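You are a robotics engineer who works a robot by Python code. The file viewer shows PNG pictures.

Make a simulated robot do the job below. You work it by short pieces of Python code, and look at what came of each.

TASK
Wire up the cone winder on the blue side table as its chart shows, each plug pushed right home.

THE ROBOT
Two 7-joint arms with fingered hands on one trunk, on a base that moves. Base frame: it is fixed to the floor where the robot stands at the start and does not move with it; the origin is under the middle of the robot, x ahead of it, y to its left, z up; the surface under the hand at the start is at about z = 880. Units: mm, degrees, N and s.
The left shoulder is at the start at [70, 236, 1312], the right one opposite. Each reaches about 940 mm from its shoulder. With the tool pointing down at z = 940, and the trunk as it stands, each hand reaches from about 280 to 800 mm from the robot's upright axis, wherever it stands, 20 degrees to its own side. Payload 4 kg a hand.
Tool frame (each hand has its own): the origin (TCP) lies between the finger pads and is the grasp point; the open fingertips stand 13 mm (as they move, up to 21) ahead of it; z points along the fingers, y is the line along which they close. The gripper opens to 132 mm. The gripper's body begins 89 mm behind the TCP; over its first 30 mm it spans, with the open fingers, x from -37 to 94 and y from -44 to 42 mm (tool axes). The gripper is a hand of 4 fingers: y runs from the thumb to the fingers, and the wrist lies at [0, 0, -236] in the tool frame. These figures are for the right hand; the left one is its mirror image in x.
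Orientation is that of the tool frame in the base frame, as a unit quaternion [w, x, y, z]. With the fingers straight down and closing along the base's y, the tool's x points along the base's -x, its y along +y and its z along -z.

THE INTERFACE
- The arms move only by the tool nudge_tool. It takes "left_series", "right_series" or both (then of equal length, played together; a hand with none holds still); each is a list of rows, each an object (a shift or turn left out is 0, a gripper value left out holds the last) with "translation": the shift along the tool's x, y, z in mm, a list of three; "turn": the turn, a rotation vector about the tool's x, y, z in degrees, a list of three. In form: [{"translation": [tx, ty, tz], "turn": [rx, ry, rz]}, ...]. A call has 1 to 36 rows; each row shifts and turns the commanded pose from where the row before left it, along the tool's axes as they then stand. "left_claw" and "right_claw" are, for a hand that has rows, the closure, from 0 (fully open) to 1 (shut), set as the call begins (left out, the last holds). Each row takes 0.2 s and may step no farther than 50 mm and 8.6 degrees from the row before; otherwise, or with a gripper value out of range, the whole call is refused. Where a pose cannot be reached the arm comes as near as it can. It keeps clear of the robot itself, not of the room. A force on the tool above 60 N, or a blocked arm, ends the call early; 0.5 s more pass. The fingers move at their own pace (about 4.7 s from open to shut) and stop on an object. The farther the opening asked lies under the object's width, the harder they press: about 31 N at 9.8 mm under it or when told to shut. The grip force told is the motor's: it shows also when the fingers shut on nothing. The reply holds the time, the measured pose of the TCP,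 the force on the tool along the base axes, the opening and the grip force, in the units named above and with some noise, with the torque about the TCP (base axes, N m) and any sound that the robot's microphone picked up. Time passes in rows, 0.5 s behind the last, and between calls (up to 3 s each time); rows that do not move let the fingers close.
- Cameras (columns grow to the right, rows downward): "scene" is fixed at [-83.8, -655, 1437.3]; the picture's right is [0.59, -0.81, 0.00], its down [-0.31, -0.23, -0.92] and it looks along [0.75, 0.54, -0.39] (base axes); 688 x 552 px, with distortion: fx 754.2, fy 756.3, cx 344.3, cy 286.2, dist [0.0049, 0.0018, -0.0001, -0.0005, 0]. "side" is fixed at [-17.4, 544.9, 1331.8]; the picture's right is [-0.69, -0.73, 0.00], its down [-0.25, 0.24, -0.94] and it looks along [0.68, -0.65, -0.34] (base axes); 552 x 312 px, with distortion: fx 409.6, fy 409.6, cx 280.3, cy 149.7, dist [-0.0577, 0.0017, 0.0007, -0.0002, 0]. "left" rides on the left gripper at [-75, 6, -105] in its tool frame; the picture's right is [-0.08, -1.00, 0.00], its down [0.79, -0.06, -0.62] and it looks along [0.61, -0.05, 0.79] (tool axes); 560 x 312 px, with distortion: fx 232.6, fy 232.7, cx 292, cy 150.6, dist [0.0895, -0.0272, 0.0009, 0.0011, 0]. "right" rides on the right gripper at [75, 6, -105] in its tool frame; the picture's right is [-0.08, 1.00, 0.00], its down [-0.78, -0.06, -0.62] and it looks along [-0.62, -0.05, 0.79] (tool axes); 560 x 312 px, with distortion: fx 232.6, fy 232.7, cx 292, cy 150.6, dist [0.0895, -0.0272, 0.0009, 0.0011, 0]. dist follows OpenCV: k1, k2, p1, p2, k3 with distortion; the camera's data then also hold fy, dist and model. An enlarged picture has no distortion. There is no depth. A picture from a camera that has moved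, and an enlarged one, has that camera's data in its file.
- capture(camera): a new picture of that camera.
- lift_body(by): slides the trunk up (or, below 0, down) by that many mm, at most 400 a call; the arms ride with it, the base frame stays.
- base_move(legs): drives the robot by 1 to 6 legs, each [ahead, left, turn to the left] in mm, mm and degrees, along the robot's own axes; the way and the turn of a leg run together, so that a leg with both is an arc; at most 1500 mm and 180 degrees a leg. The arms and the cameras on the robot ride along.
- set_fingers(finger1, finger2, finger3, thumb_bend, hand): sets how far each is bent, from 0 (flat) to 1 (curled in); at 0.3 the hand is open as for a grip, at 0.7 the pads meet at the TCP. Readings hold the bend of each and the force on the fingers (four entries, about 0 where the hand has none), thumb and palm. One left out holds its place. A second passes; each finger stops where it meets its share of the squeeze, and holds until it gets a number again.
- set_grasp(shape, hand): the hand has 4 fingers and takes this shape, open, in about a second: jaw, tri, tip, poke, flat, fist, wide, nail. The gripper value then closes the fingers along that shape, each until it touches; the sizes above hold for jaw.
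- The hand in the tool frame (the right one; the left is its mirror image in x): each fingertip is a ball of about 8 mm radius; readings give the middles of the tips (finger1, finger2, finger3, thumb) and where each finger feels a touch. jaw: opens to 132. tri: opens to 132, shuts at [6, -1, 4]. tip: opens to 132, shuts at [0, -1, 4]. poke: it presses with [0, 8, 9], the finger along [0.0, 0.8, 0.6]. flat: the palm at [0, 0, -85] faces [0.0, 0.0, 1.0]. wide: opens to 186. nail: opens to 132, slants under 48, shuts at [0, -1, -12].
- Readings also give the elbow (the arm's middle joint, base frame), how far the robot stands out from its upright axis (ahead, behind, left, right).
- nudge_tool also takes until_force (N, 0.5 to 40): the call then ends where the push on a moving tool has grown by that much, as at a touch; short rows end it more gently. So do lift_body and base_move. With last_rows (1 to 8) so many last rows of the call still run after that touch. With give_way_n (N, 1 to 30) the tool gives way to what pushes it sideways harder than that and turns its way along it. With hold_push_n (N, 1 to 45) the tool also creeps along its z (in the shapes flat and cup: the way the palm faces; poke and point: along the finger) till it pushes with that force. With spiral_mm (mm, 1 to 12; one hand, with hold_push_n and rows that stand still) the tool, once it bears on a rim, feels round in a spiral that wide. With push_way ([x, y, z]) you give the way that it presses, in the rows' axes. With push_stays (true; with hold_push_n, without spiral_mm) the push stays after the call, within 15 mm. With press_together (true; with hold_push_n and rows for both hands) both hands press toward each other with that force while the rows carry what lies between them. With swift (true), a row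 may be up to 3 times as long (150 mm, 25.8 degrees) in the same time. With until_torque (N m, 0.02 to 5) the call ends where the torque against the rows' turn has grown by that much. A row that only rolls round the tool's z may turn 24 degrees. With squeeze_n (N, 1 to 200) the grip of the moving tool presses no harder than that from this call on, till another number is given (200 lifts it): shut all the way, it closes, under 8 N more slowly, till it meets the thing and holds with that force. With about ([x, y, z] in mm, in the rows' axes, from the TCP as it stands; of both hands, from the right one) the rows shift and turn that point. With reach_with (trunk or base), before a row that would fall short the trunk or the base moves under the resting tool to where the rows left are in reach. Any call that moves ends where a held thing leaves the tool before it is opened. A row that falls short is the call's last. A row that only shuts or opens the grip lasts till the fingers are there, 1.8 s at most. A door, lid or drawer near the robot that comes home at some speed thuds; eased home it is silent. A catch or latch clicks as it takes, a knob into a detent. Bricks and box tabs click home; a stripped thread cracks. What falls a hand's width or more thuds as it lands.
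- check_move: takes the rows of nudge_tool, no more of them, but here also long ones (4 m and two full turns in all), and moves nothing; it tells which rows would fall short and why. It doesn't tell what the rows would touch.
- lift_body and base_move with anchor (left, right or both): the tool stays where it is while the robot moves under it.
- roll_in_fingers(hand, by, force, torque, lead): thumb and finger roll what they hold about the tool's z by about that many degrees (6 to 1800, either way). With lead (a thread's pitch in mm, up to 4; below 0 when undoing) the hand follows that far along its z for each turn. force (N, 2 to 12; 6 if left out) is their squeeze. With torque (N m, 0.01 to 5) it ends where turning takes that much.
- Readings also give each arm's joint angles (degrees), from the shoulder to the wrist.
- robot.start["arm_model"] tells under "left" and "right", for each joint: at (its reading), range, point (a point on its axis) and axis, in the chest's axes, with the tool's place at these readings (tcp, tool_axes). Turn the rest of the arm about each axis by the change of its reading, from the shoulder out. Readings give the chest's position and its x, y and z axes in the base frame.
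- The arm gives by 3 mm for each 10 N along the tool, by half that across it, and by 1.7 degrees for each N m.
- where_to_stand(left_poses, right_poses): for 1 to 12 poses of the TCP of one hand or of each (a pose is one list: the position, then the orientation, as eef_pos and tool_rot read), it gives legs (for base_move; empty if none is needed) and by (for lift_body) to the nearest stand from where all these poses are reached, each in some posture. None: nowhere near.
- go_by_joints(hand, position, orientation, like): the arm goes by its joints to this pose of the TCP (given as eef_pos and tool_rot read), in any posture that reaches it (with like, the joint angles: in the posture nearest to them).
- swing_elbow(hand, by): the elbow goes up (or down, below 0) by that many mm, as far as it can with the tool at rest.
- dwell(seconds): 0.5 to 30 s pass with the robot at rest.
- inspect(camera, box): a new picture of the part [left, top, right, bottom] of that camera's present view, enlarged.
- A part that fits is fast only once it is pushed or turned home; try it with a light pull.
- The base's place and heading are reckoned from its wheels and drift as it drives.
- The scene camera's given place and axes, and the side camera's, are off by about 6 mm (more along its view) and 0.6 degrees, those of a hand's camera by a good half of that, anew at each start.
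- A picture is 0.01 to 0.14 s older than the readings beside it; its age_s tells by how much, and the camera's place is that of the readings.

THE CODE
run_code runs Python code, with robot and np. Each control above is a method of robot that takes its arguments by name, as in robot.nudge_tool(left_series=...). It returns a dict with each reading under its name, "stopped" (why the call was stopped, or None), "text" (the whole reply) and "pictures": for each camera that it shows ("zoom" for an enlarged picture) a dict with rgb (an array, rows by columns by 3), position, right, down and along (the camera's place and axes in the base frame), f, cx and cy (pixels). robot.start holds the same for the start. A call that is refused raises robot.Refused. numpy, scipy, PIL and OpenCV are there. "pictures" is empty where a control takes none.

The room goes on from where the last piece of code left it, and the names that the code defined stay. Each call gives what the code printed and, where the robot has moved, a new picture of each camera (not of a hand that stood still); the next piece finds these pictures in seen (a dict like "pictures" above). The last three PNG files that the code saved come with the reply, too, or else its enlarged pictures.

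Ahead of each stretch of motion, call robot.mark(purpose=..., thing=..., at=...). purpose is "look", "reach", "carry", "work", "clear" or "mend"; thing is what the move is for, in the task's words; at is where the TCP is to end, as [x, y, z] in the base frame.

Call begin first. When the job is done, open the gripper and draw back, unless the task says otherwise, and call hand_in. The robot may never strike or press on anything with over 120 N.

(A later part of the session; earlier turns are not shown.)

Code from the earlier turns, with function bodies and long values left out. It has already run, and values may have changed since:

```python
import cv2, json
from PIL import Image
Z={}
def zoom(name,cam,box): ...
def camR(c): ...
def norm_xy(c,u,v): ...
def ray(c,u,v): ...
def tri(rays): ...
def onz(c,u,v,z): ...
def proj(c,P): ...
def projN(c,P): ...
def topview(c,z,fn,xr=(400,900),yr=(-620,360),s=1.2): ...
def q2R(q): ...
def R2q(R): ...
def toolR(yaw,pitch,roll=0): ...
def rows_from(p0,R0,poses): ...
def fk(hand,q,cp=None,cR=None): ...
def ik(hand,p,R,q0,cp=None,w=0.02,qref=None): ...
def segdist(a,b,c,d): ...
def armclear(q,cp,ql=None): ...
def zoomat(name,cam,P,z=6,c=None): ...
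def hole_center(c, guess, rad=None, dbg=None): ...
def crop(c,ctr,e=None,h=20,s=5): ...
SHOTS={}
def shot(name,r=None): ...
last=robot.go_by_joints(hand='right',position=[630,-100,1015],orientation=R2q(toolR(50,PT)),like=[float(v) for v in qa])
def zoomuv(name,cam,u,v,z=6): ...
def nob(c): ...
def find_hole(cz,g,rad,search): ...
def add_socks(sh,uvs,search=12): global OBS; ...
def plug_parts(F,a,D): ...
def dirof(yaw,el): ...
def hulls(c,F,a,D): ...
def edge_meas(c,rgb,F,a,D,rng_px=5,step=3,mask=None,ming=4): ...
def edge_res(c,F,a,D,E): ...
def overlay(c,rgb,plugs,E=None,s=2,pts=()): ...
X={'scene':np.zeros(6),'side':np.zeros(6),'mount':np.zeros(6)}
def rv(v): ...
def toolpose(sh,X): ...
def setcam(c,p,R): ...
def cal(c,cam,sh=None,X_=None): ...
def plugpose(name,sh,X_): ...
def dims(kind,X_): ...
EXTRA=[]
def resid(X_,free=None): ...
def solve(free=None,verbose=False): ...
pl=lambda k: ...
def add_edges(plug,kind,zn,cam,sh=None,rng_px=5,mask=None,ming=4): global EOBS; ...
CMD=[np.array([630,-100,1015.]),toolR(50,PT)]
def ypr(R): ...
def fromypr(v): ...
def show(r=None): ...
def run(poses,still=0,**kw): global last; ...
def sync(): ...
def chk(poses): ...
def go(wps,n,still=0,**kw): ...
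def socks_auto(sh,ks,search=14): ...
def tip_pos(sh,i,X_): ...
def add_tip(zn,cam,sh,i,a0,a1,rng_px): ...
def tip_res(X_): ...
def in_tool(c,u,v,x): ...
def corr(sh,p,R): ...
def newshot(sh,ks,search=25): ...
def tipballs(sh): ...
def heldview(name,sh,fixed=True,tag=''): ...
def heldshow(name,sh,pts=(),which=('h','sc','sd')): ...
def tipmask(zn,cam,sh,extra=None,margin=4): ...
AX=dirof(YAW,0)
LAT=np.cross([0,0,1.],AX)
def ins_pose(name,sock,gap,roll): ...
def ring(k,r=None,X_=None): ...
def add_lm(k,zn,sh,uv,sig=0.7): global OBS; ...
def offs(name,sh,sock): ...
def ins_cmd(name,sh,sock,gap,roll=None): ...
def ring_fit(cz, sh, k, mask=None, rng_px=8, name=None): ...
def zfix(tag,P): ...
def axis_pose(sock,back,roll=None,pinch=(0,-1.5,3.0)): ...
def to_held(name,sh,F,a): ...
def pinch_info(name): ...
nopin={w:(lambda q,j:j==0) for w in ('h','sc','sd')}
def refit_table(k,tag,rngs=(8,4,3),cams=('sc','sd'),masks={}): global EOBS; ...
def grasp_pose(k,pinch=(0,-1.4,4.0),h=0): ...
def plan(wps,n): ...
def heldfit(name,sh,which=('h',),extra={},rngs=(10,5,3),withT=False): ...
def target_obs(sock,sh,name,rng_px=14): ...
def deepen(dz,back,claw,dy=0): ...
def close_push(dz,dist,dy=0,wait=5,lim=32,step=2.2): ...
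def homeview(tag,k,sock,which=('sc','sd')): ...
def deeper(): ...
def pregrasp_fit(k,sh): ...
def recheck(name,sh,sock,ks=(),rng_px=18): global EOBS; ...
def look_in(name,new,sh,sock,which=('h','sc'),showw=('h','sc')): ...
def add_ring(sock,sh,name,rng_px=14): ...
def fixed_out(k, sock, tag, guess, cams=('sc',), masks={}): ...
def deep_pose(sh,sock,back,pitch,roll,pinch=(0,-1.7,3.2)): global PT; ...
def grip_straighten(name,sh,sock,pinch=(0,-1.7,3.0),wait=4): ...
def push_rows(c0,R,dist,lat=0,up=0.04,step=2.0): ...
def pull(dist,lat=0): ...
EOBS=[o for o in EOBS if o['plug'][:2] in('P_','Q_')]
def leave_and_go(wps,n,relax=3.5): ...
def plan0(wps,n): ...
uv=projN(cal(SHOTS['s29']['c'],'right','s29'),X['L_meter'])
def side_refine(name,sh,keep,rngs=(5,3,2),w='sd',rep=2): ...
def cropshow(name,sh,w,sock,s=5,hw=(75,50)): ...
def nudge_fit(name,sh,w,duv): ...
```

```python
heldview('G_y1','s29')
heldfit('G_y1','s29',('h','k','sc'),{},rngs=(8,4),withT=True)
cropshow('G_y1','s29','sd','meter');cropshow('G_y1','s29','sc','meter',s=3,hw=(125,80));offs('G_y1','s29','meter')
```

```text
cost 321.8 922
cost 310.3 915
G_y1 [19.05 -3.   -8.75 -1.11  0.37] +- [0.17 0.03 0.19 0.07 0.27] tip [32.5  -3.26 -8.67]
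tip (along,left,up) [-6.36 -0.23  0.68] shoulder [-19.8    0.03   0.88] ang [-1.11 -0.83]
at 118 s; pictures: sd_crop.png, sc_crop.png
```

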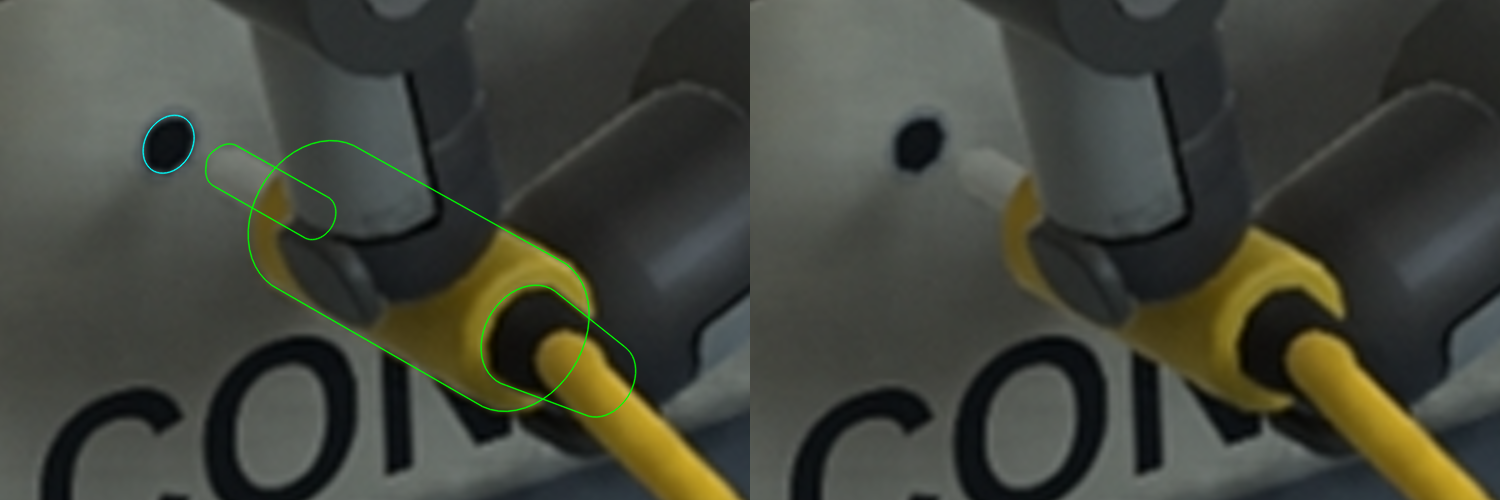

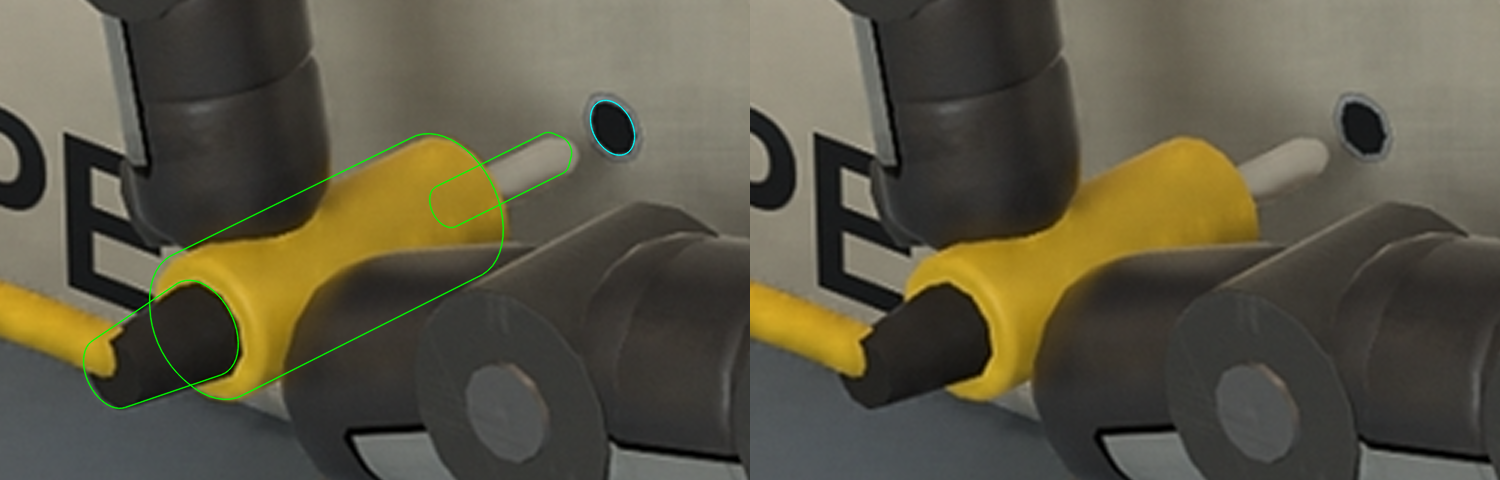

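```python
robot.mark(purpose='work',thing='yellow plug into SPEED CONTROL METER',at=[float(v) for v in axis_pose('meter',20)[0]])
P=[ins_cmd('G_y1','s29','meter',g) for g in [5,3.2,1.6,0.3,-1.1,-2.8,-4.8,-6.8,-8.6,-10,-11]]
P=[(p+LAT*0.2,R) for p,R in P]
run(P,still=2,until_force=7)
def look_in(name,new,sh,sock,ks=(),which=('h','sc'),showw=('h',)):
    newshot(sh,list(ks));X[new]=X[name].copy();heldview(new,sh)
    heldfit(new,sh,which,nopin,rngs=(18,10,5,3),withT=True);offs(new,sh,sock);pinch_info(new);print('est-cmd',toolpose(sh,X)[0]-CMD[0])
    heldshow(new,sh,[ring(sock)],showw);cropshow(new,sh,'sd',sock);cropshow(new,sh,'sc',sock,s=3,hw=(125,80))
look_in('G_y1','G_y1b','s30','meter',['power'])
```

```text
t 120.9 stopped None pos [714.4 -17.2 926.3] ypr [-2.17 -0.06 40.02] err [-2.11  1.21 -2.  ] [-0.17 -0.51 -0.36]
right_ft_force: [-5.5, -1.0, 0.5] | right_mean force: [-5.85, -0.4, 1.12] | right_moment: [0.02, 0.02, -0.03] | right_width: 7.7 | right_finger_force: 15.4 | right_bend: [0.26, 0.7, 0.27, 0.67] | right_finger forces: [0.0, 12.4, 0.0, 0.0, 12.7, 0.0] | right_fingertips: [[23.0, 77.1, 4.0], [0.3, 9.1, 3.4], [-23.3, 78.9, 3.0], [0.3, -13.2, 3.2]] | right_touch: [-, [-0.1, 3.7, 7.1], -, [-0.3, -7.7, 5.5]] | right_joint angles: [76.7, 53.0, -93.2, 72.2, -47.3, 27.2, 44.5] | right joints allow a turn about the tool's z of: [140.0, -240.0] | chest position: [17.1, 49.7, 1312.5]
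s30 cam in tool [  75.78    6.18 -104.26] [-28.99 -31.16  90.57]
power [275.3 149.1] [2.98 6.76] [ 636.4  -76.6 1010.2]
T_s30 [ 0.66  0.09  0.91  0.07 -0.02 -0.05] +- [0.29 0.39 0.27 0.09 0.1  0.09]
cost 282.3 583
est [714.6  -16.83 926.9 ] [-2.24 -0.05 40.11]
cost 303.4 721
cost 295.2 724
cost 287.5 720
cost 287.6 722
G_y1b [18.71 -3.03 -7.75 -1.3   3.07] +- [0.27 0.08 0.34 0.16 0.64] tip [32.13 -3.33 -7.03]
tip (along,left,up) [8.01 0.18 0.08] shoulder [-5.43  0.6  -0.26] ang [-1.77  1.46]
axis crosses the finger plane at tool [ 0.   -2.6   8.75] behind the shoulder by 18.7
est-cmd [-1.9   1.53 -1.37]
at 121 s; pictures: scene, right, side, h.png, sd_crop.png, sc_crop.png
```

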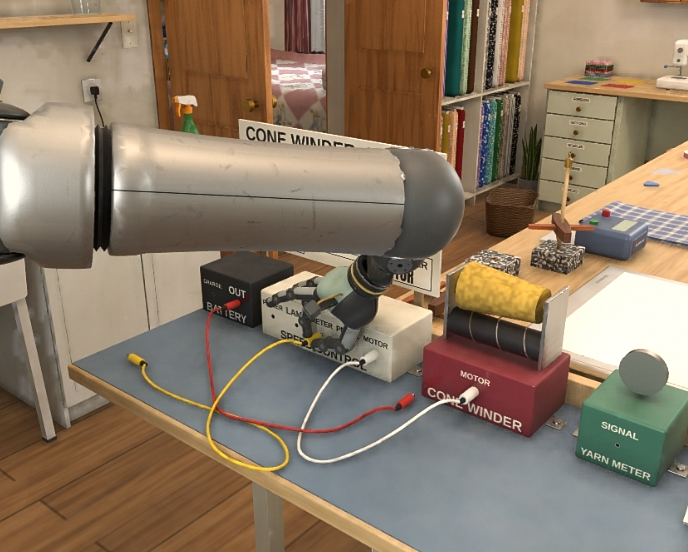

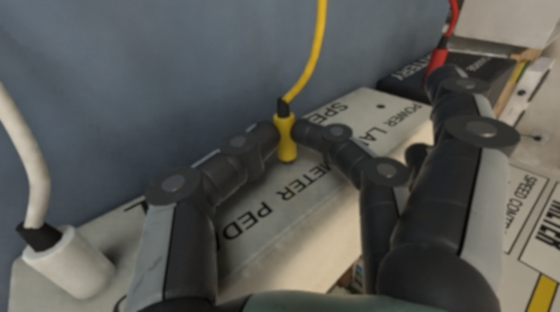

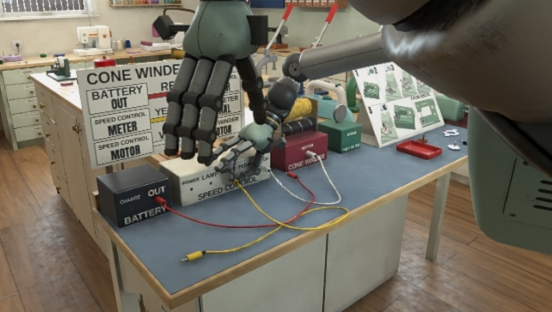

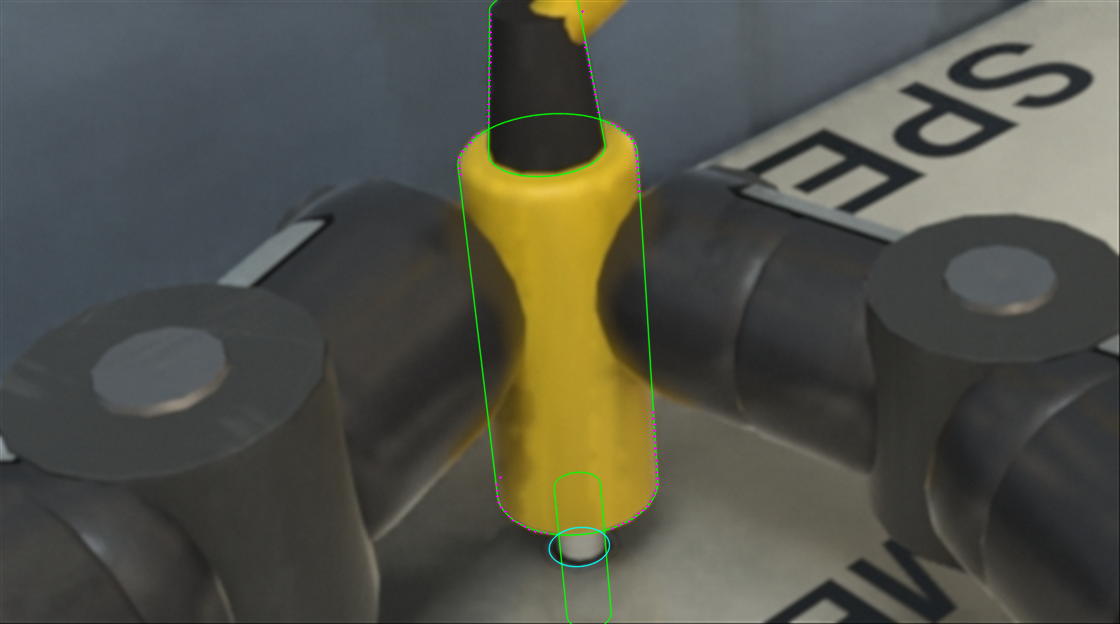

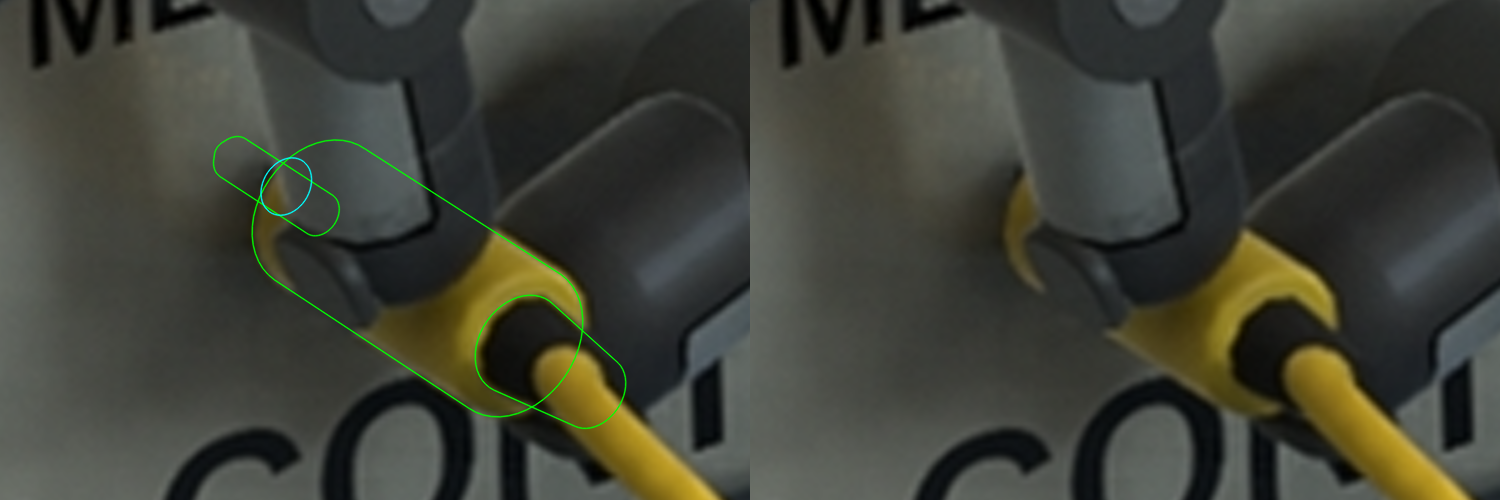

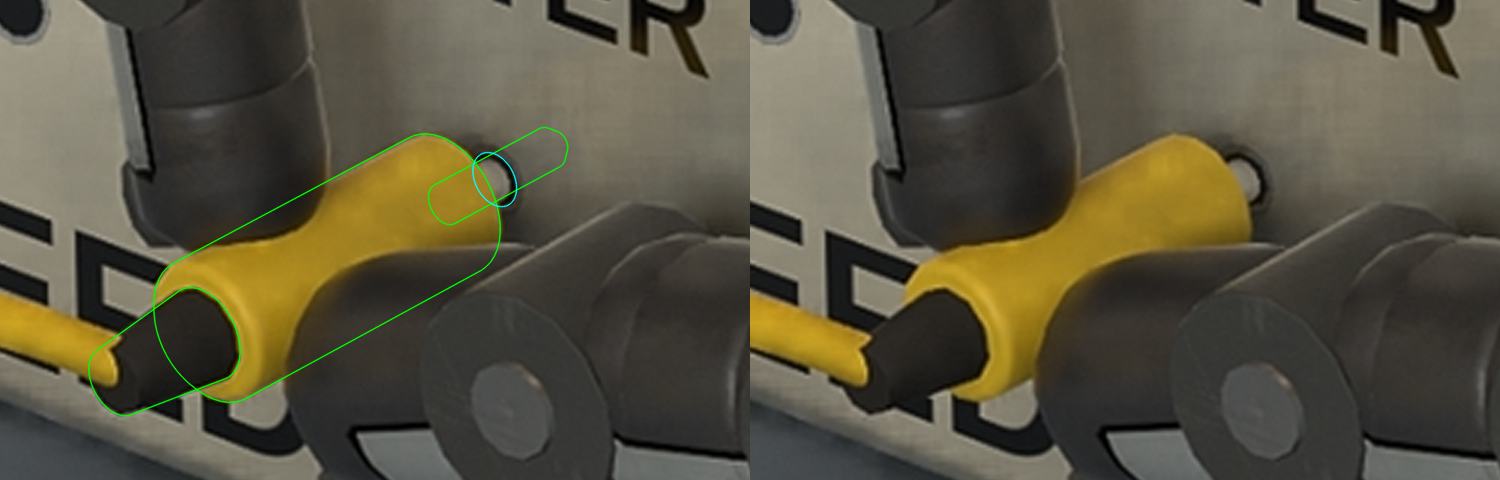

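```python
def regrip(sh,sock,back,unload,pitch=8,roll=41,pz=2.3):
    c0=CMD[0].copy()
    run([(c0-s*(AX-LAT*0.2+[0,0,0.08])*unload,CMD[1]) for s in [0.6,1]])
    p,R=deep_pose(sh,sock,back,pitch,roll,pinch=(0,-1.9,pz));print(p-CMD[0],ypr(R))
    run([(CMD[0].copy(),CMD[1])]+plan([(p,R)],4),right_claw=0.875)
def look_free(new,sh,sock,outd,ks=()):
    newshot(sh,list(ks));to_held(new,sh,X['L_'+sock]-AX*outd,AX);heldview(new,sh)
    heldfit(new,sh,('h','sc','sd'),nopin,rngs=(22,14,8,3),withT=True);offs(new,sh,sock);pinch_info(new);print('est-cmd',toolpose(sh,X)[0]-CMD[0])
    heldshow(new,sh,[ring(sock)],('h',));cropshow(new,sh,'sd',sock);cropshow(new,sh,'sc',sock,s=3,hw=(125,80))
regrip('s29','meter',25.7,3.0)
look_free('G_y1c','s31','meter',5.6,['power'])
```

```text
t 121.7 stopped None pos [714.  -17.4 926.4] ypr [-2.11  0.09 40.13] err [ 0.45  0.24 -1.66] [-0.1  -0.36 -0.25]
right_ft_force: [-0.7, -0.6, 0.8] | right_moment: [0.0, -0.01, -0.04] | right_width: 7.7 | right_finger_force: 14.9 | right_bend: [0.26, 0.7, 0.27, 0.67] | right_finger forces: [0.1, 12.3, 0.0, 0.0, 12.3, 0.0] | right_fingertips: [[23.0, 77.1, 4.0], [0.3, 9.1, 3.4], [-23.3, 78.9, 3.0], [0.3, -13.2, 3.2]] | right_touch: [-, [0.1, 4.5, 6.0], -, [0.0, -7.0, 4.6]] | right_joint angles: [76.5, 53.4, -93.0, 72.9, -47.1, 26.7, 44.7] | right joints allow a turn about the tool's z of: [140.0, -240.0] | chest position: [17.5, 49.1, 1311.9]
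[-1.35  2.91 -5.29] [-8.36  6.05 41.66]
t 124.0 stopped None pos [712.2 -13.1 920.4] ypr [-8.9   5.97 41.52] err [ 0.    1.62 -2.37] [-0.54 -0.07 -0.14]
right_ft_force: [-0.8, -0.1, -0.1] | right_moment: [0.0, 0.0, -0.01] | right_width: 17.5 | right_finger_force: 0.0 | right_bend: [0.02, 0.66, 0.01, 0.65] | right_finger forces: [0.0, 0.0, 0.0, 0.0, 0.0, 0.0] | right_fingertips: [[22.6, 100.5, -9.3], [-0.3, 15.8, 5.2], [-22.8, 102.0, -11.7], [0.1, -16.9, 2.6]] | right_joint angles: [72.8, 58.9, -91.7, 84.1, -36.9, 15.2, 51.0] | right joints allow a turn about the tool's z of: [130.0, -240.0] | chest position: [17.8, 49.1, 1312.5]
s31 cam in tool [  74.78    7.24 -103.96] [-28.9 -31.3  90.5]
power [278.69 154.17] [3.6  6.76] [620.4 -63.  994.8]
T_s31 [ 0.31  0.09  0.66  0.05 -0.02 -0.02] +- [0.33 0.38 0.24 0.1  0.1  0.09]
cost 284.9 591
est [712.56 -12.39 920.91] [-8.95  5.99 41.52]
cost 323.4 820
cost 311.0 818
cost 304.8 821
cost 296.3 825
G_y1c [20.5  -2.49 -3.59  0.19 -6.68] +- [0.23 0.05 0.25 0.11 0.42] tip [33.86 -2.44 -5.15]
tip (along,left,up) [ 7.95  0.25 -0.16] shoulder [-5.5   0.47 -0.41] ang [-0.93  1.08]
axis crosses the finger plane at tool [ 0.   -2.56  1.19] behind the shoulder by 20.6
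est-cmd [ 0.45  2.39 -1.71]
at 124 s; pictures: scene, right, side, h.png, sd_crop.png, sc_crop.png
```

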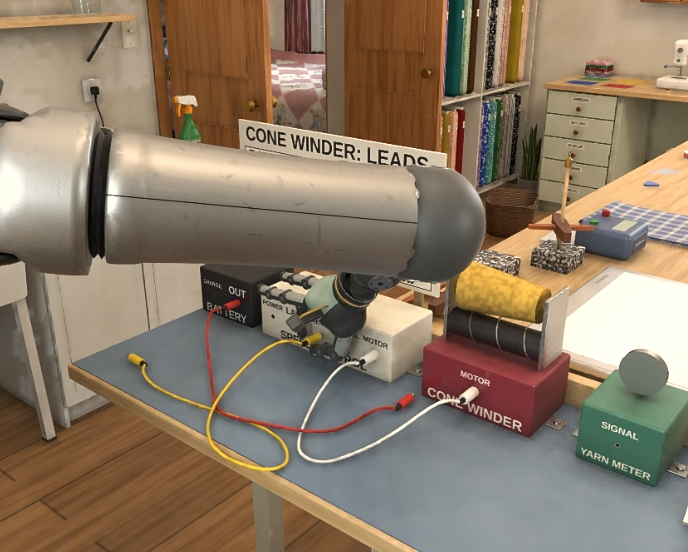

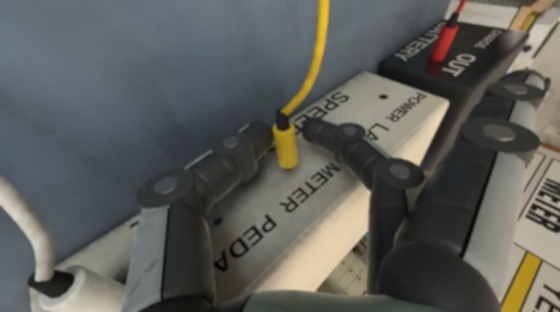

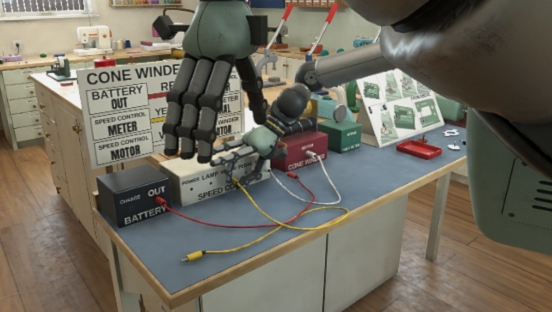

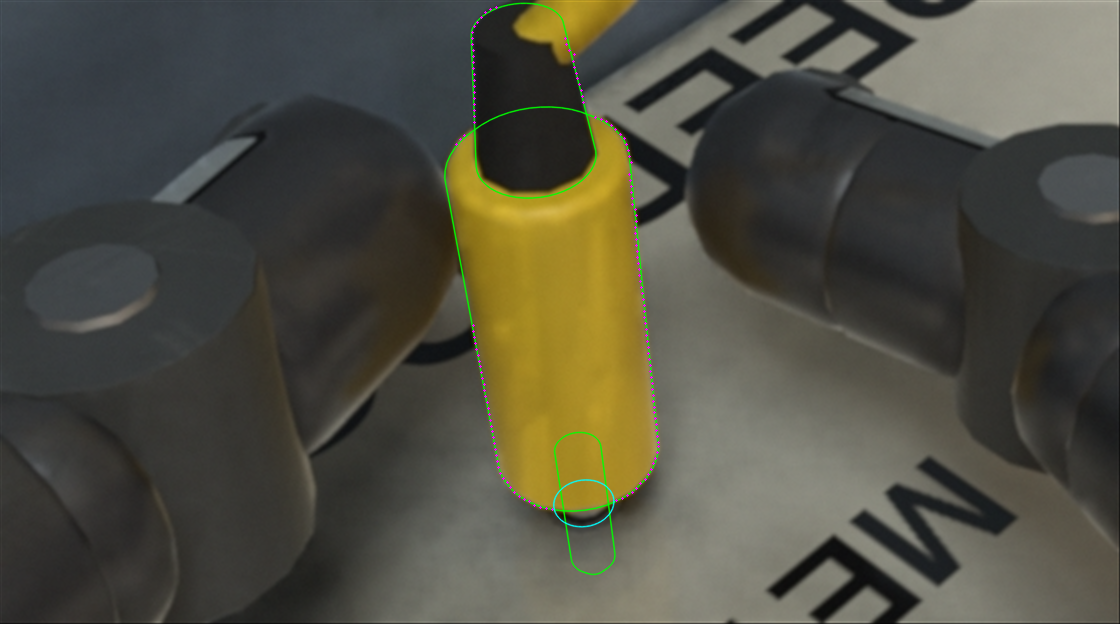

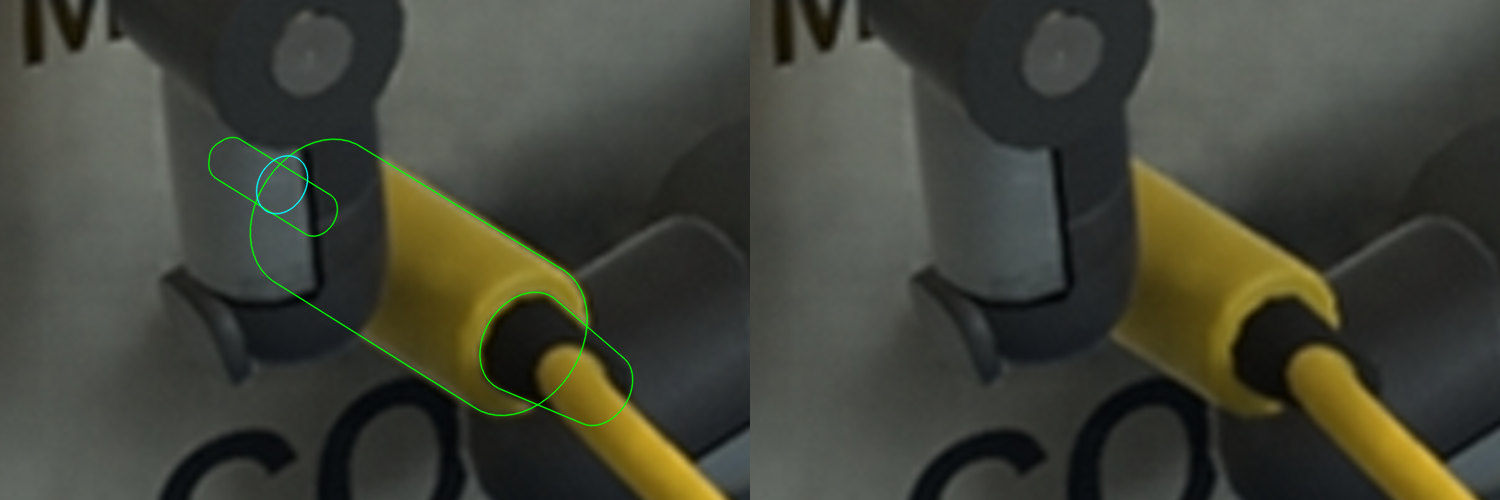

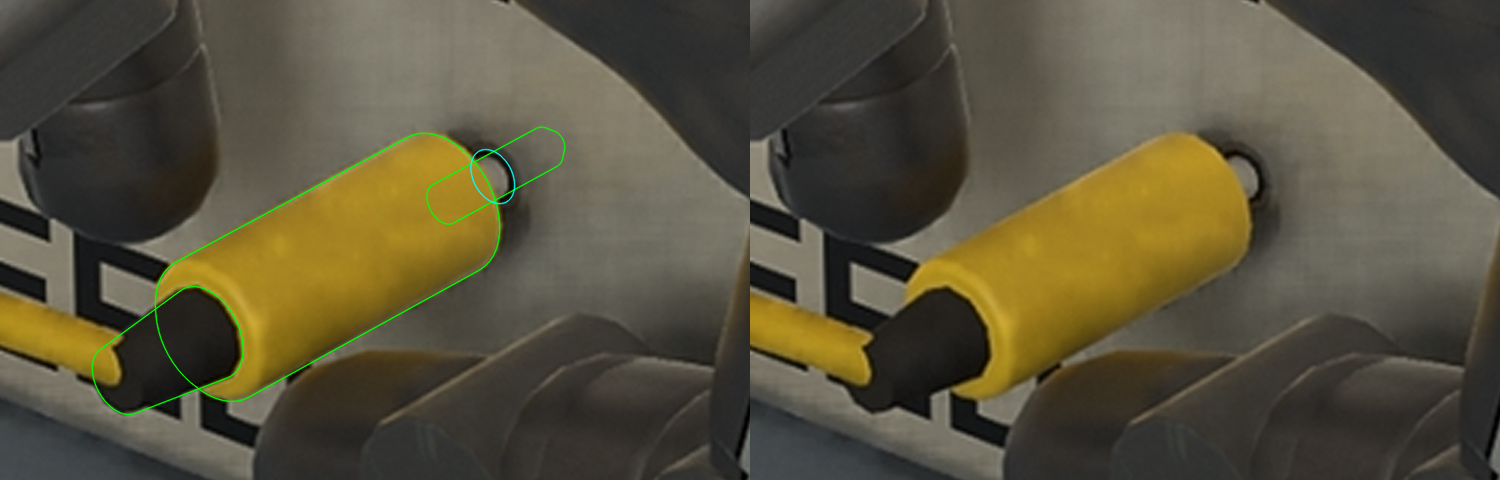

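```python
def finish(name,sh,sock,extra=12,lat=-0.1,up=0.06):
    A,B,outd=grip_straighten(name,sh,sock,pinch=(0,-1.8,2.7));print(A[0]-CMD[0],B[0]-CMD[0],outd)
    assert np.linalg.norm(A[0]-CMD[0])<6
    run(plan([A],1),still=4,right_claw=1.0,squeeze_n=200)
    assert last['right_finger_force']>24
    run(plan([(B[0]+AX*0.8,B[1])],1)+push_rows(B[0]+AX*0.8,B[1],outd+extra-0.8,lat=lat,up=up),still=2,until_force=30)
finish('G_y1c','s31','meter')
homeview('s32','y1','meter',('sc',))
```

```text
axis crosses the finger plane at tool [ 0.   -2.56  1.19] behind the shoulder by 20.6
[-0.37 -1.53  0.62] [-0.36 -2.34  1.43] 5.499685733244318
t 125.5 stopped None pos [711.3 -14.4 922.1] ypr [-9.56  7.08 41.44] err [-0.52  1.85 -1.3 ] [-0.25 -0.04 -0.34]
right_ft_force: [0.9, 0.8, 0.6] | right_mean force: [0.73, -0.16, 0.04] | right_moment: [0.01, 0.03, 0.01] | right_width: 10.2 | right_finger_force: 30.7 | right_bend: [0.15, 0.69, 0.15, 0.67] | right_finger forces: [0.1, 26.1, 0.0, 0.0, 27.7, 0.0] | right_fingertips: [[22.6, 89.1, -2.0], [0.0, 9.6, 3.9], [-22.8, 88.9, -1.6], [-0.6, -12.8, 2.0]] | right_touch: [-, [0.1, 6.3, 1.9], -, [0.3, -5.7, 0.9]] | right_joint angles: [72.4, 59.9, -91.4, 85.7, -36.1, 13.5, 51.3] | right joints allow a turn about the tool's z of: [130.0, -240.0] | chest position: [18.2, 49.0, 1312.5]
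t 128.2 stopped None pos [719.8 -16.  921.5] ypr [-7.86  5.26 41.23] err [-9.4   3.77 -3.71] [ 0.5  -0.78 -0.43]
right_ft_force: [-20.6, 2.4, -0.4] | right_mean force: [-19.61, 2.27, -0.27] | right_moment: [0.0, 0.06, 0.02] | right_width: 10.2 | right_finger_force: 31.1 | right_bend: [0.25, 0.69, 0.26, 0.67] | right_finger forces: [0.0, 27.0, 0.1, 0.1, 28.4, 0.1] | right_fingertips: [[23.0, 80.0, 2.4], [0.0, 9.6, 3.9], [-22.8, 79.2, 2.7], [-0.6, -12.8, 2.0]] | right_touch: [-, [-0.1, 6.3, 2.7], -, [-0.1, -6.2, 1.1]] | right_joint angles: [73.4, 57.1, -91.8, 79.9, -38.7, 18.2, 49.3] | right joints allow a turn about the tool's z of: [140.0, -240.0] | chest position: [14.9, 49.8, 1311.9] | heard: snap
at 128 s; pictures: scene, right, side, sc.png
```

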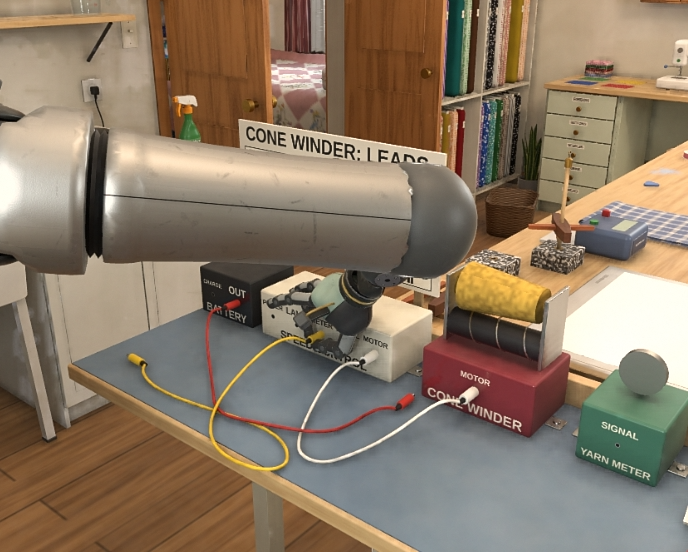

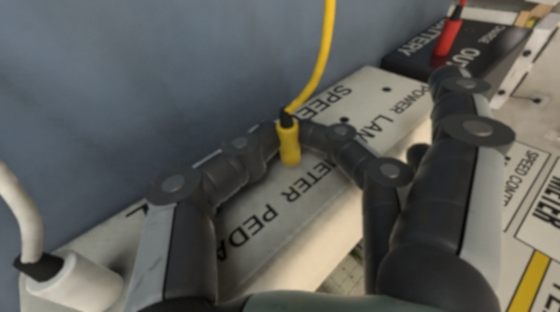

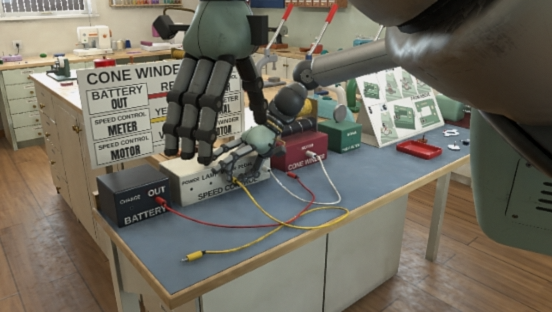

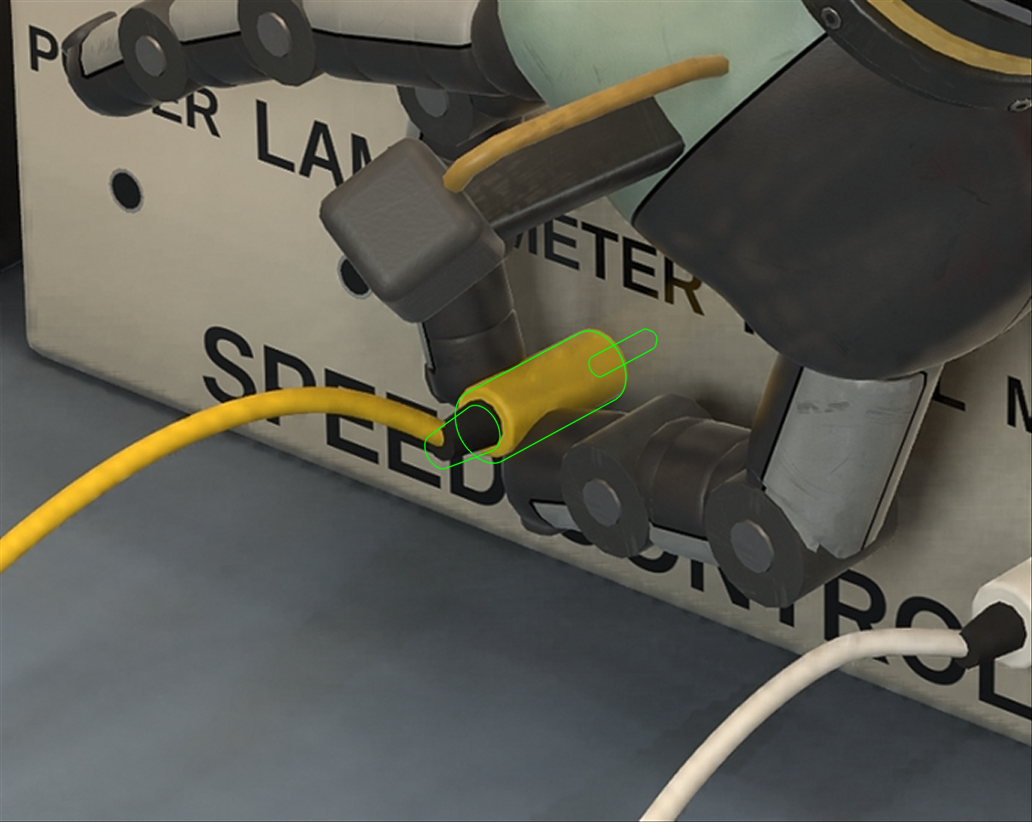

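```python
pull(13.8,-0.12)
EOBS=[o for o in EOBS if o['plug'][:2] in('P_','Q_')]
refit_table('y2','y2c',rngs=(12,6,3))
homeview('s33','y1','meter',('sc',))
zoom('m_sc','scene',[110,320,340,490]);zoom('m_sd','side',[170,165,365,275])
Image.fromarray(Z['m_sc']['rgb']).save('a.png');Image.fromarray(cv2.resize(Z['m_sd']['rgb'],None,fx=1.6,fy=1.6)).save('b.png')
g,R=grasp_pose('y2',h=4);X['G_y2']=np.array([19.5,-2.5,-8.8,0,0.3])
for roll,pitch in [(5,0),(10,0),(15,0)]:
    PT=20;fin=axis_pose('signal',8,roll);PT=0
    seq=[(CMD[0]+[-40,0,60],CMD[1]),(g+[0,0,80],R),(g,R),(g+[0,0,80],R),([560,-150,990],fromypr([30,0,10])),ins_pose('G_y2','signal',5,roll),ins_pose('G_y2','signal',-12,roll),fin]
    print(roll,robot.check_move(right_series=rows_from(CMD[0],CMD[1],seq))['text'])
cs=cal(Z['sc_c'],'scene');cd=cal(Z['sd_c'],'side');print(tri([ray(cs,467,211),ray(cd,378,83)]),tri([ray(cs,316,310),ray(cd,298,230)]))
```

```text
t 129.9 stopped None pos [717.2 -16.1 922.6] ypr [-8.59  5.84 41.46] err [ 1.67  1.2  -2.06] [-0.23 -0.21 -0.2 ]
right_ft_force: [2.3, 2.6, -0.8] | right_mean force: [1.25, 2.19, -0.7] | right_moment: [0.02, 0.02, 0.02] | right_width: 10.2 | right_finger_force: 30.8 | right_bend: [0.25, 0.69, 0.26, 0.67] | right_finger forces: [0.0, 27.0, 0.0, 0.0, 28.3, 0.0] | right_fingertips: [[23.0, 80.0, 2.4], [0.0, 9.6, 3.9], [-22.8, 79.2, 2.7], [-0.6, -12.8, 2.0]] | right_touch: [-, [0.0, 6.1, 2.4], -, [0.3, -5.9, 2.0]] | right_joint angles: [72.8, 58.6, -91.2, 82.7, -37.8, 16.2, 50.1] | right joints allow a turn about the tool's z of: [130.0, -240.0] | chest position: [19.6, 50.5, 1311.8]
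pull 1.1167351946926733
cost 343.2 820
cost 307.6 814
cost 295.8 814
Q_y2 [558.34 217.46 885.79  84.8    0.02] +- [0.15 0.13 0.13 0.34 0.32] was [557.91 217.44 885.74  84.87   0.  ]
5 every row is in reach
right fingertips at the last pose, as now bent (base frame): [[685.0, -395.0, 920.0], [702.0, -466.0, 921.0], [728.0, -400.0, 935.0], [700.0, -488.0, 921.0]]
10 every row is in reach
right fingertips at the last pose, as now bent (base frame): [[685.0, -395.0, 927.0], [702.0, -466.0, 922.0], [728.0, -401.0, 942.0], [700.0, -488.0, 920.0]]
15 every row is in reach
right fingertips at the last pose, as now bent (base frame): [[685.0, -396.0, 934.0], [702.0, -467.0, 923.0], [728.0, -404.0, 949.0], [700.0, -488.0, 919.0]]
(array([ 715.14, -431.3 ,  957.55]), [np.float64(0.37330701179383935), np.float64(0.3733070117941163)]) (array([ 719.69, -369.7 ,  880.64]), [np.float64(0.6895570316223485), np.float64(0.6895570316223074)])
at 130 s; pictures: scene, side, sc.png, a.png, b.png
```

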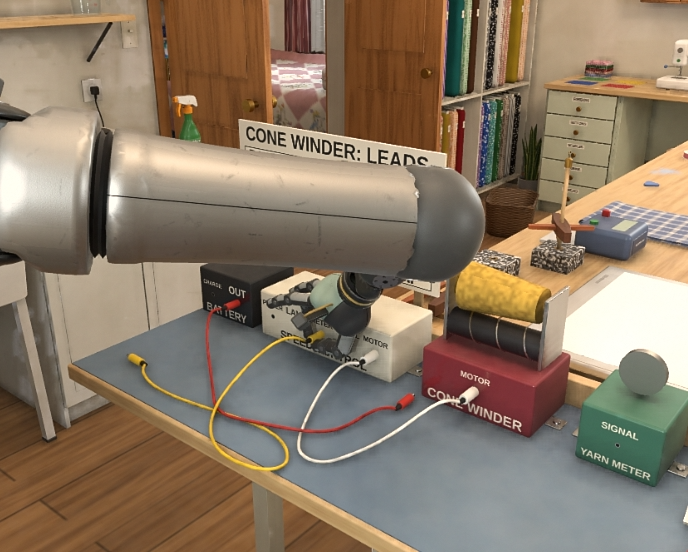

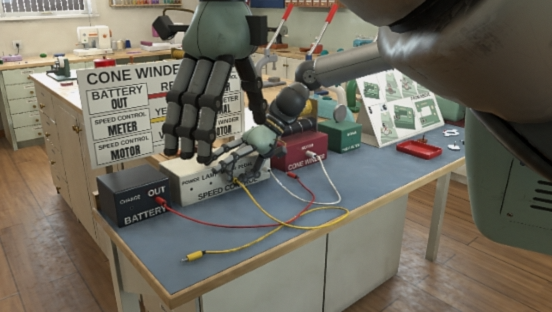

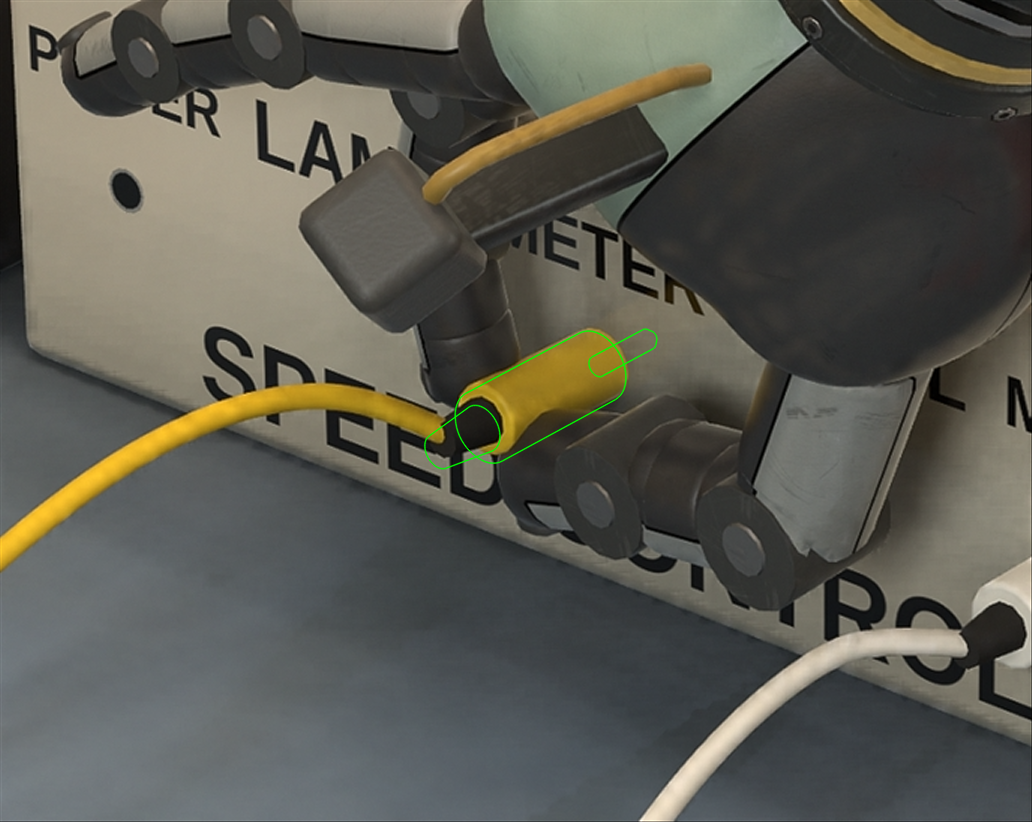

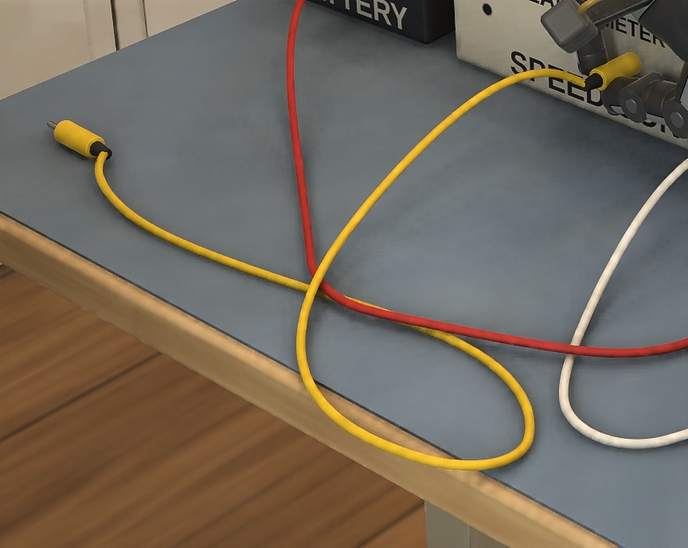

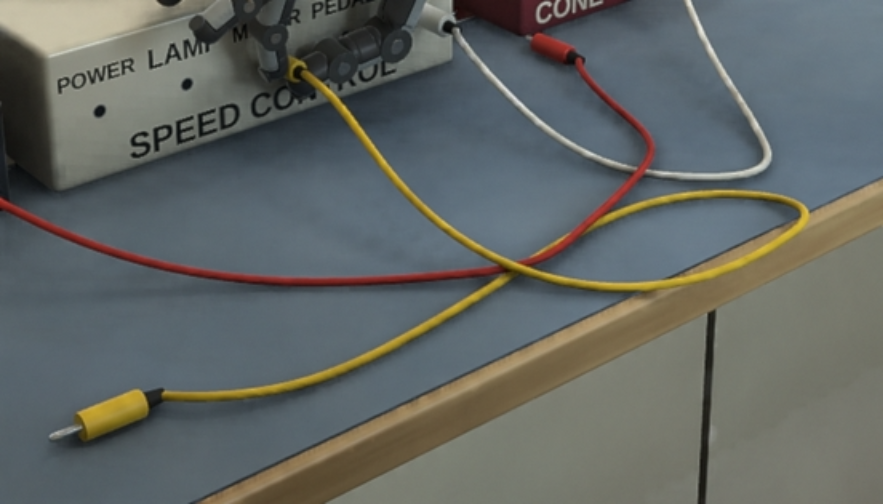

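```python
run([(CMD[0]-(AX-0.3*LAT)*s,CMD[1]) for s in [1.1,2.1]],still=2)
fx=np.array(last['right_mean force'])@AX;print('pull',fx);assert fx>2.5
g,R=grasp_pose('y2',h=24)
P=leave_and_go([([630,90,985],fromypr([38,2,20])),(g+[8,-10,26],fromypr(ypr(R)+[-6,0,2])),(g,R)],20,relax=2.8);print(len(P))
robot.mark(purpose='reach',thing='second yellow plug',at=[float(v) for v in grasp_pose('y2',h=4)[0]])
run(P,right_claw=0.85)
```

```text
t 130.8 stopped None pos [717.  -15.5 922.6] ypr [-8.84  5.87 41.36] err [ 3.53  1.04 -2.06] [-0.48 -0.17 -0.29]
right_ft_force: [5.3, 0.8, -1.9] | right_mean force: [4.38, 1.84, -2.58] | right_moment: [-0.02, 0.0, -0.01] | right_width: 10.2 | right_finger_force: 30.8 | right_bend: [0.25, 0.69, 0.26, 0.67] | right_finger forces: [0.1, 26.6, 0.1, 0.1, 29.4, 0.1] | right_fingertips: [[23.0, 80.0, 2.4], [0.0, 9.6, 3.9], [-22.8, 79.2, 2.7], [-0.6, -12.8, 2.0]] | right_touch: [-, [0.0, 6.0, 1.5], -, [-0.7, -5.7, 3.5]] | right_joint angles: [72.8, 58.8, -91.1, 83.3, -37.8, 15.8, 50.3] | right joints allow a turn about the tool's z of: [130.0, -240.0] | chest position: [19.2, 49.3, 1311.4]
pull 4.2620683976104665
every row is in reach
25
t 137.0 stopped None pos [556.3 198.9 911.6] ypr [84.32 -0.01  0.16] err [ 1.17  1.23 -2.19] [-0.48 -0.01  0.16]
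right_ft_force: [0.1, 0.2, -0.3] | right_moment: [0.04, 0.0, 0.03] | right_width: 20.8 | right_finger_force: 0.0 | right_bend: [0.05, 0.65, 0.01, 0.64] | right_finger forces: [0.0, 0.1, 0.0, 0.0, 0.1, 0.0] | right_fingertips: [[23.0, 97.9, -8.3], [-0.1, 17.2, 4.5], [-22.5, 102.1, -13.1], [-0.7, -19.3, 2.7]] | right_joint angles: [96.7, 5.8, -117.6, 78.1, -64.8, 11.8, 6.4] | right joints allow a turn about the tool's z of: [170.0, -190.0] | chest position: [17.8, 51.2, 1312.1]
at 137 s; pictures: scene, right, side
```

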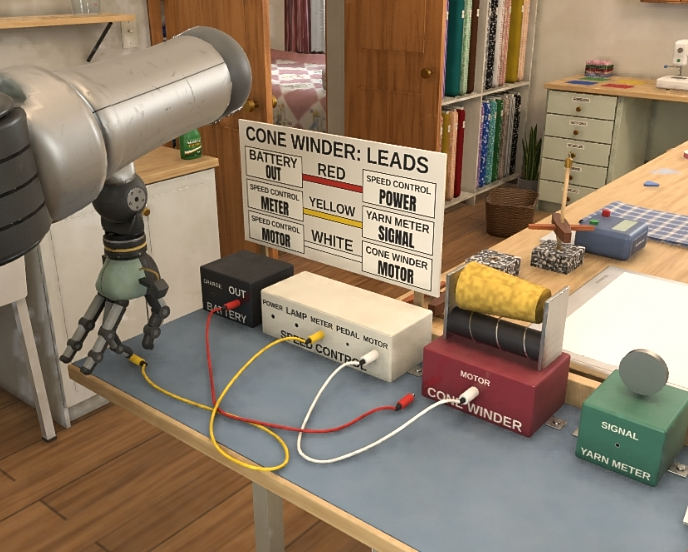

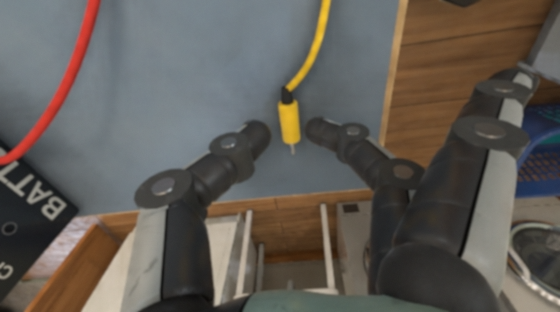

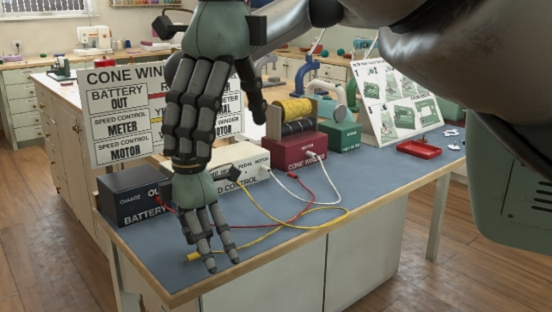

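```python
pregrasp_fit('y2','s34')
assert np.abs(X['T_s34'][:3]).max()<2.5
g,R=corr('s34',*grasp_pose('y2',pinch=(0,-1.6,4),h=2.7));print(g,ypr(R))
go([(g,R)],7,still=1)
assert 1<last['right_ft_force'][2]<12
run([],still=5,right_claw=1.0,squeeze_n=15)
assert 6<last['right_width']<12
RL=10
p,R=ins_pose('G_y2','signal',6,RL)
robot.mark(purpose='carry',thing='yellow plug to YARN METER SIGNAL',at=[float(v) for v in p])
go([(CMD[0]+[0,0,22],CMD[1]),([530,150,975],fromypr([74,0,8])),([505,-40,1010],fromypr([50,0,14])),([550,-290,990],fromypr([18,0,12]))],24)
```

```text
s34 cam in tool [  73.94    6.02 -105.97] [-28.77 -31.05  90.53]
est [556.4  199.08 911.82] [84.33 -0.1   0.14]
cost 319.7 1000
cost 321.8 1017
cost 316.5 1020
cost 303.2 1003
[558.36 217.51 885.75  84.81  -0.04] [ 0.05 -0.57  0.05  0.   -0.    0.01] [ 1.32  0.85 -1.91] [84.34 -0.1   0.14]
[553.64 196.88 894.37] [85.27  0.1  -0.14]
every row is in reach
t 139.0 stopped None pos [555.6 199.4 892.9] ypr [84.89 -0.16 -0.01] err [ 1.96  2.52 -1.47] [-0.38 -0.26  0.13]
right_ft_force: [0.0, -0.5, 2.8] | right_moment: [-0.02, -0.04, -0.02] | right_width: 20.4 | right_finger_force: 0.1 | right_bend: [0.02, 0.65, 0.01, 0.64] | right_finger forces: [0.0, 0.1, 0.1, 0.0, 2.3, 0.0] | right_fingertips: [[23.2, 101.3, -10.5], [-0.1, 17.2, 4.5], [-22.5, 102.1, -13.1], [-0.7, -19.3, 2.7]] | right_touch: [-, -, -, [-1.6, -21.2, 13.9]] | right_joint angles: [94.8, 5.2, -118.5, 76.7, -63.7, 10.9, 5.5] | right joints allow a turn about the tool's z of: [180.0, -190.0] | chest position: [17.6, 51.3, 1312.1]
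t 141.0 stopped None pos [555.6 199.6 893. ] ypr [84.89 -0.17  0.15] err [ 1.96  2.72 -1.37] [-0.38 -0.27  0.3 ]
right_ft_force: [-0.5, -0.4, 1.3] | right_mean force: [0.52, -0.1, 2.37] | right_moment: [-0.02, 0.01, -0.01] | right_width: 7.4 | right_finger_force: 10.8 | right_bend: [0.11, 0.69, 0.15, 0.68] | right_finger forces: [0.0, 8.7, 0.0, 0.1, 9.2, 0.0] | right_fingertips: [[23.0, 93.4, -4.0], [-0.6, 10.5, 5.2], [-23.4, 88.0, 0.7], [0.1, -11.1, 3.1]] | right_touch: [-, [0.0, 4.9, 6.7], -, [-1.2, -6.1, 5.6]] | right_joint angles: [94.8, 5.2, -118.5, 76.7, -63.7, 10.9, 5.5] | right joints allow a turn about the tool's z of: [180.0, -190.0] | chest position: [17.6, 51.4, 1312.1]
every row is in reach
t 146.8 stopped None pos [ 548.4 -286.5  991.2] ypr [17.92 -0.01 11.73] err [-1.6  3.5  1.2] [-0.08 -0.01 -0.27]
right_ft_force: [0.1, 0.7, 0.4] | right_moment: [0.02, 0.0, 0.0] | right_width: 7.6 | right_finger_force: 5.2 | right_bend: [0.07, 0.68, 0.07, 0.68] | right_finger forces: [0.1, 3.9, 0.0, 0.1, 3.7, 0.1] | right_fingertips: [[22.4, 96.6, -7.4], [-0.1, 11.0, 5.0], [-22.7, 97.4, -6.5], [0.6, -12.7, 3.6]] | right_touch: [-, [0.3, 4.1, 6.9], -, [-0.1, -6.1, 7.2]] | right_joint angles: [107.9, 86.0, -110.9, 103.4, -83.2, 11.6, 17.1] | right joints allow a turn about the tool's z of: [150.0, -190.0] | chest position: [18.0, 47.4, 1313.2]
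at 147 s; pictures: scene, right, side, h.png
```

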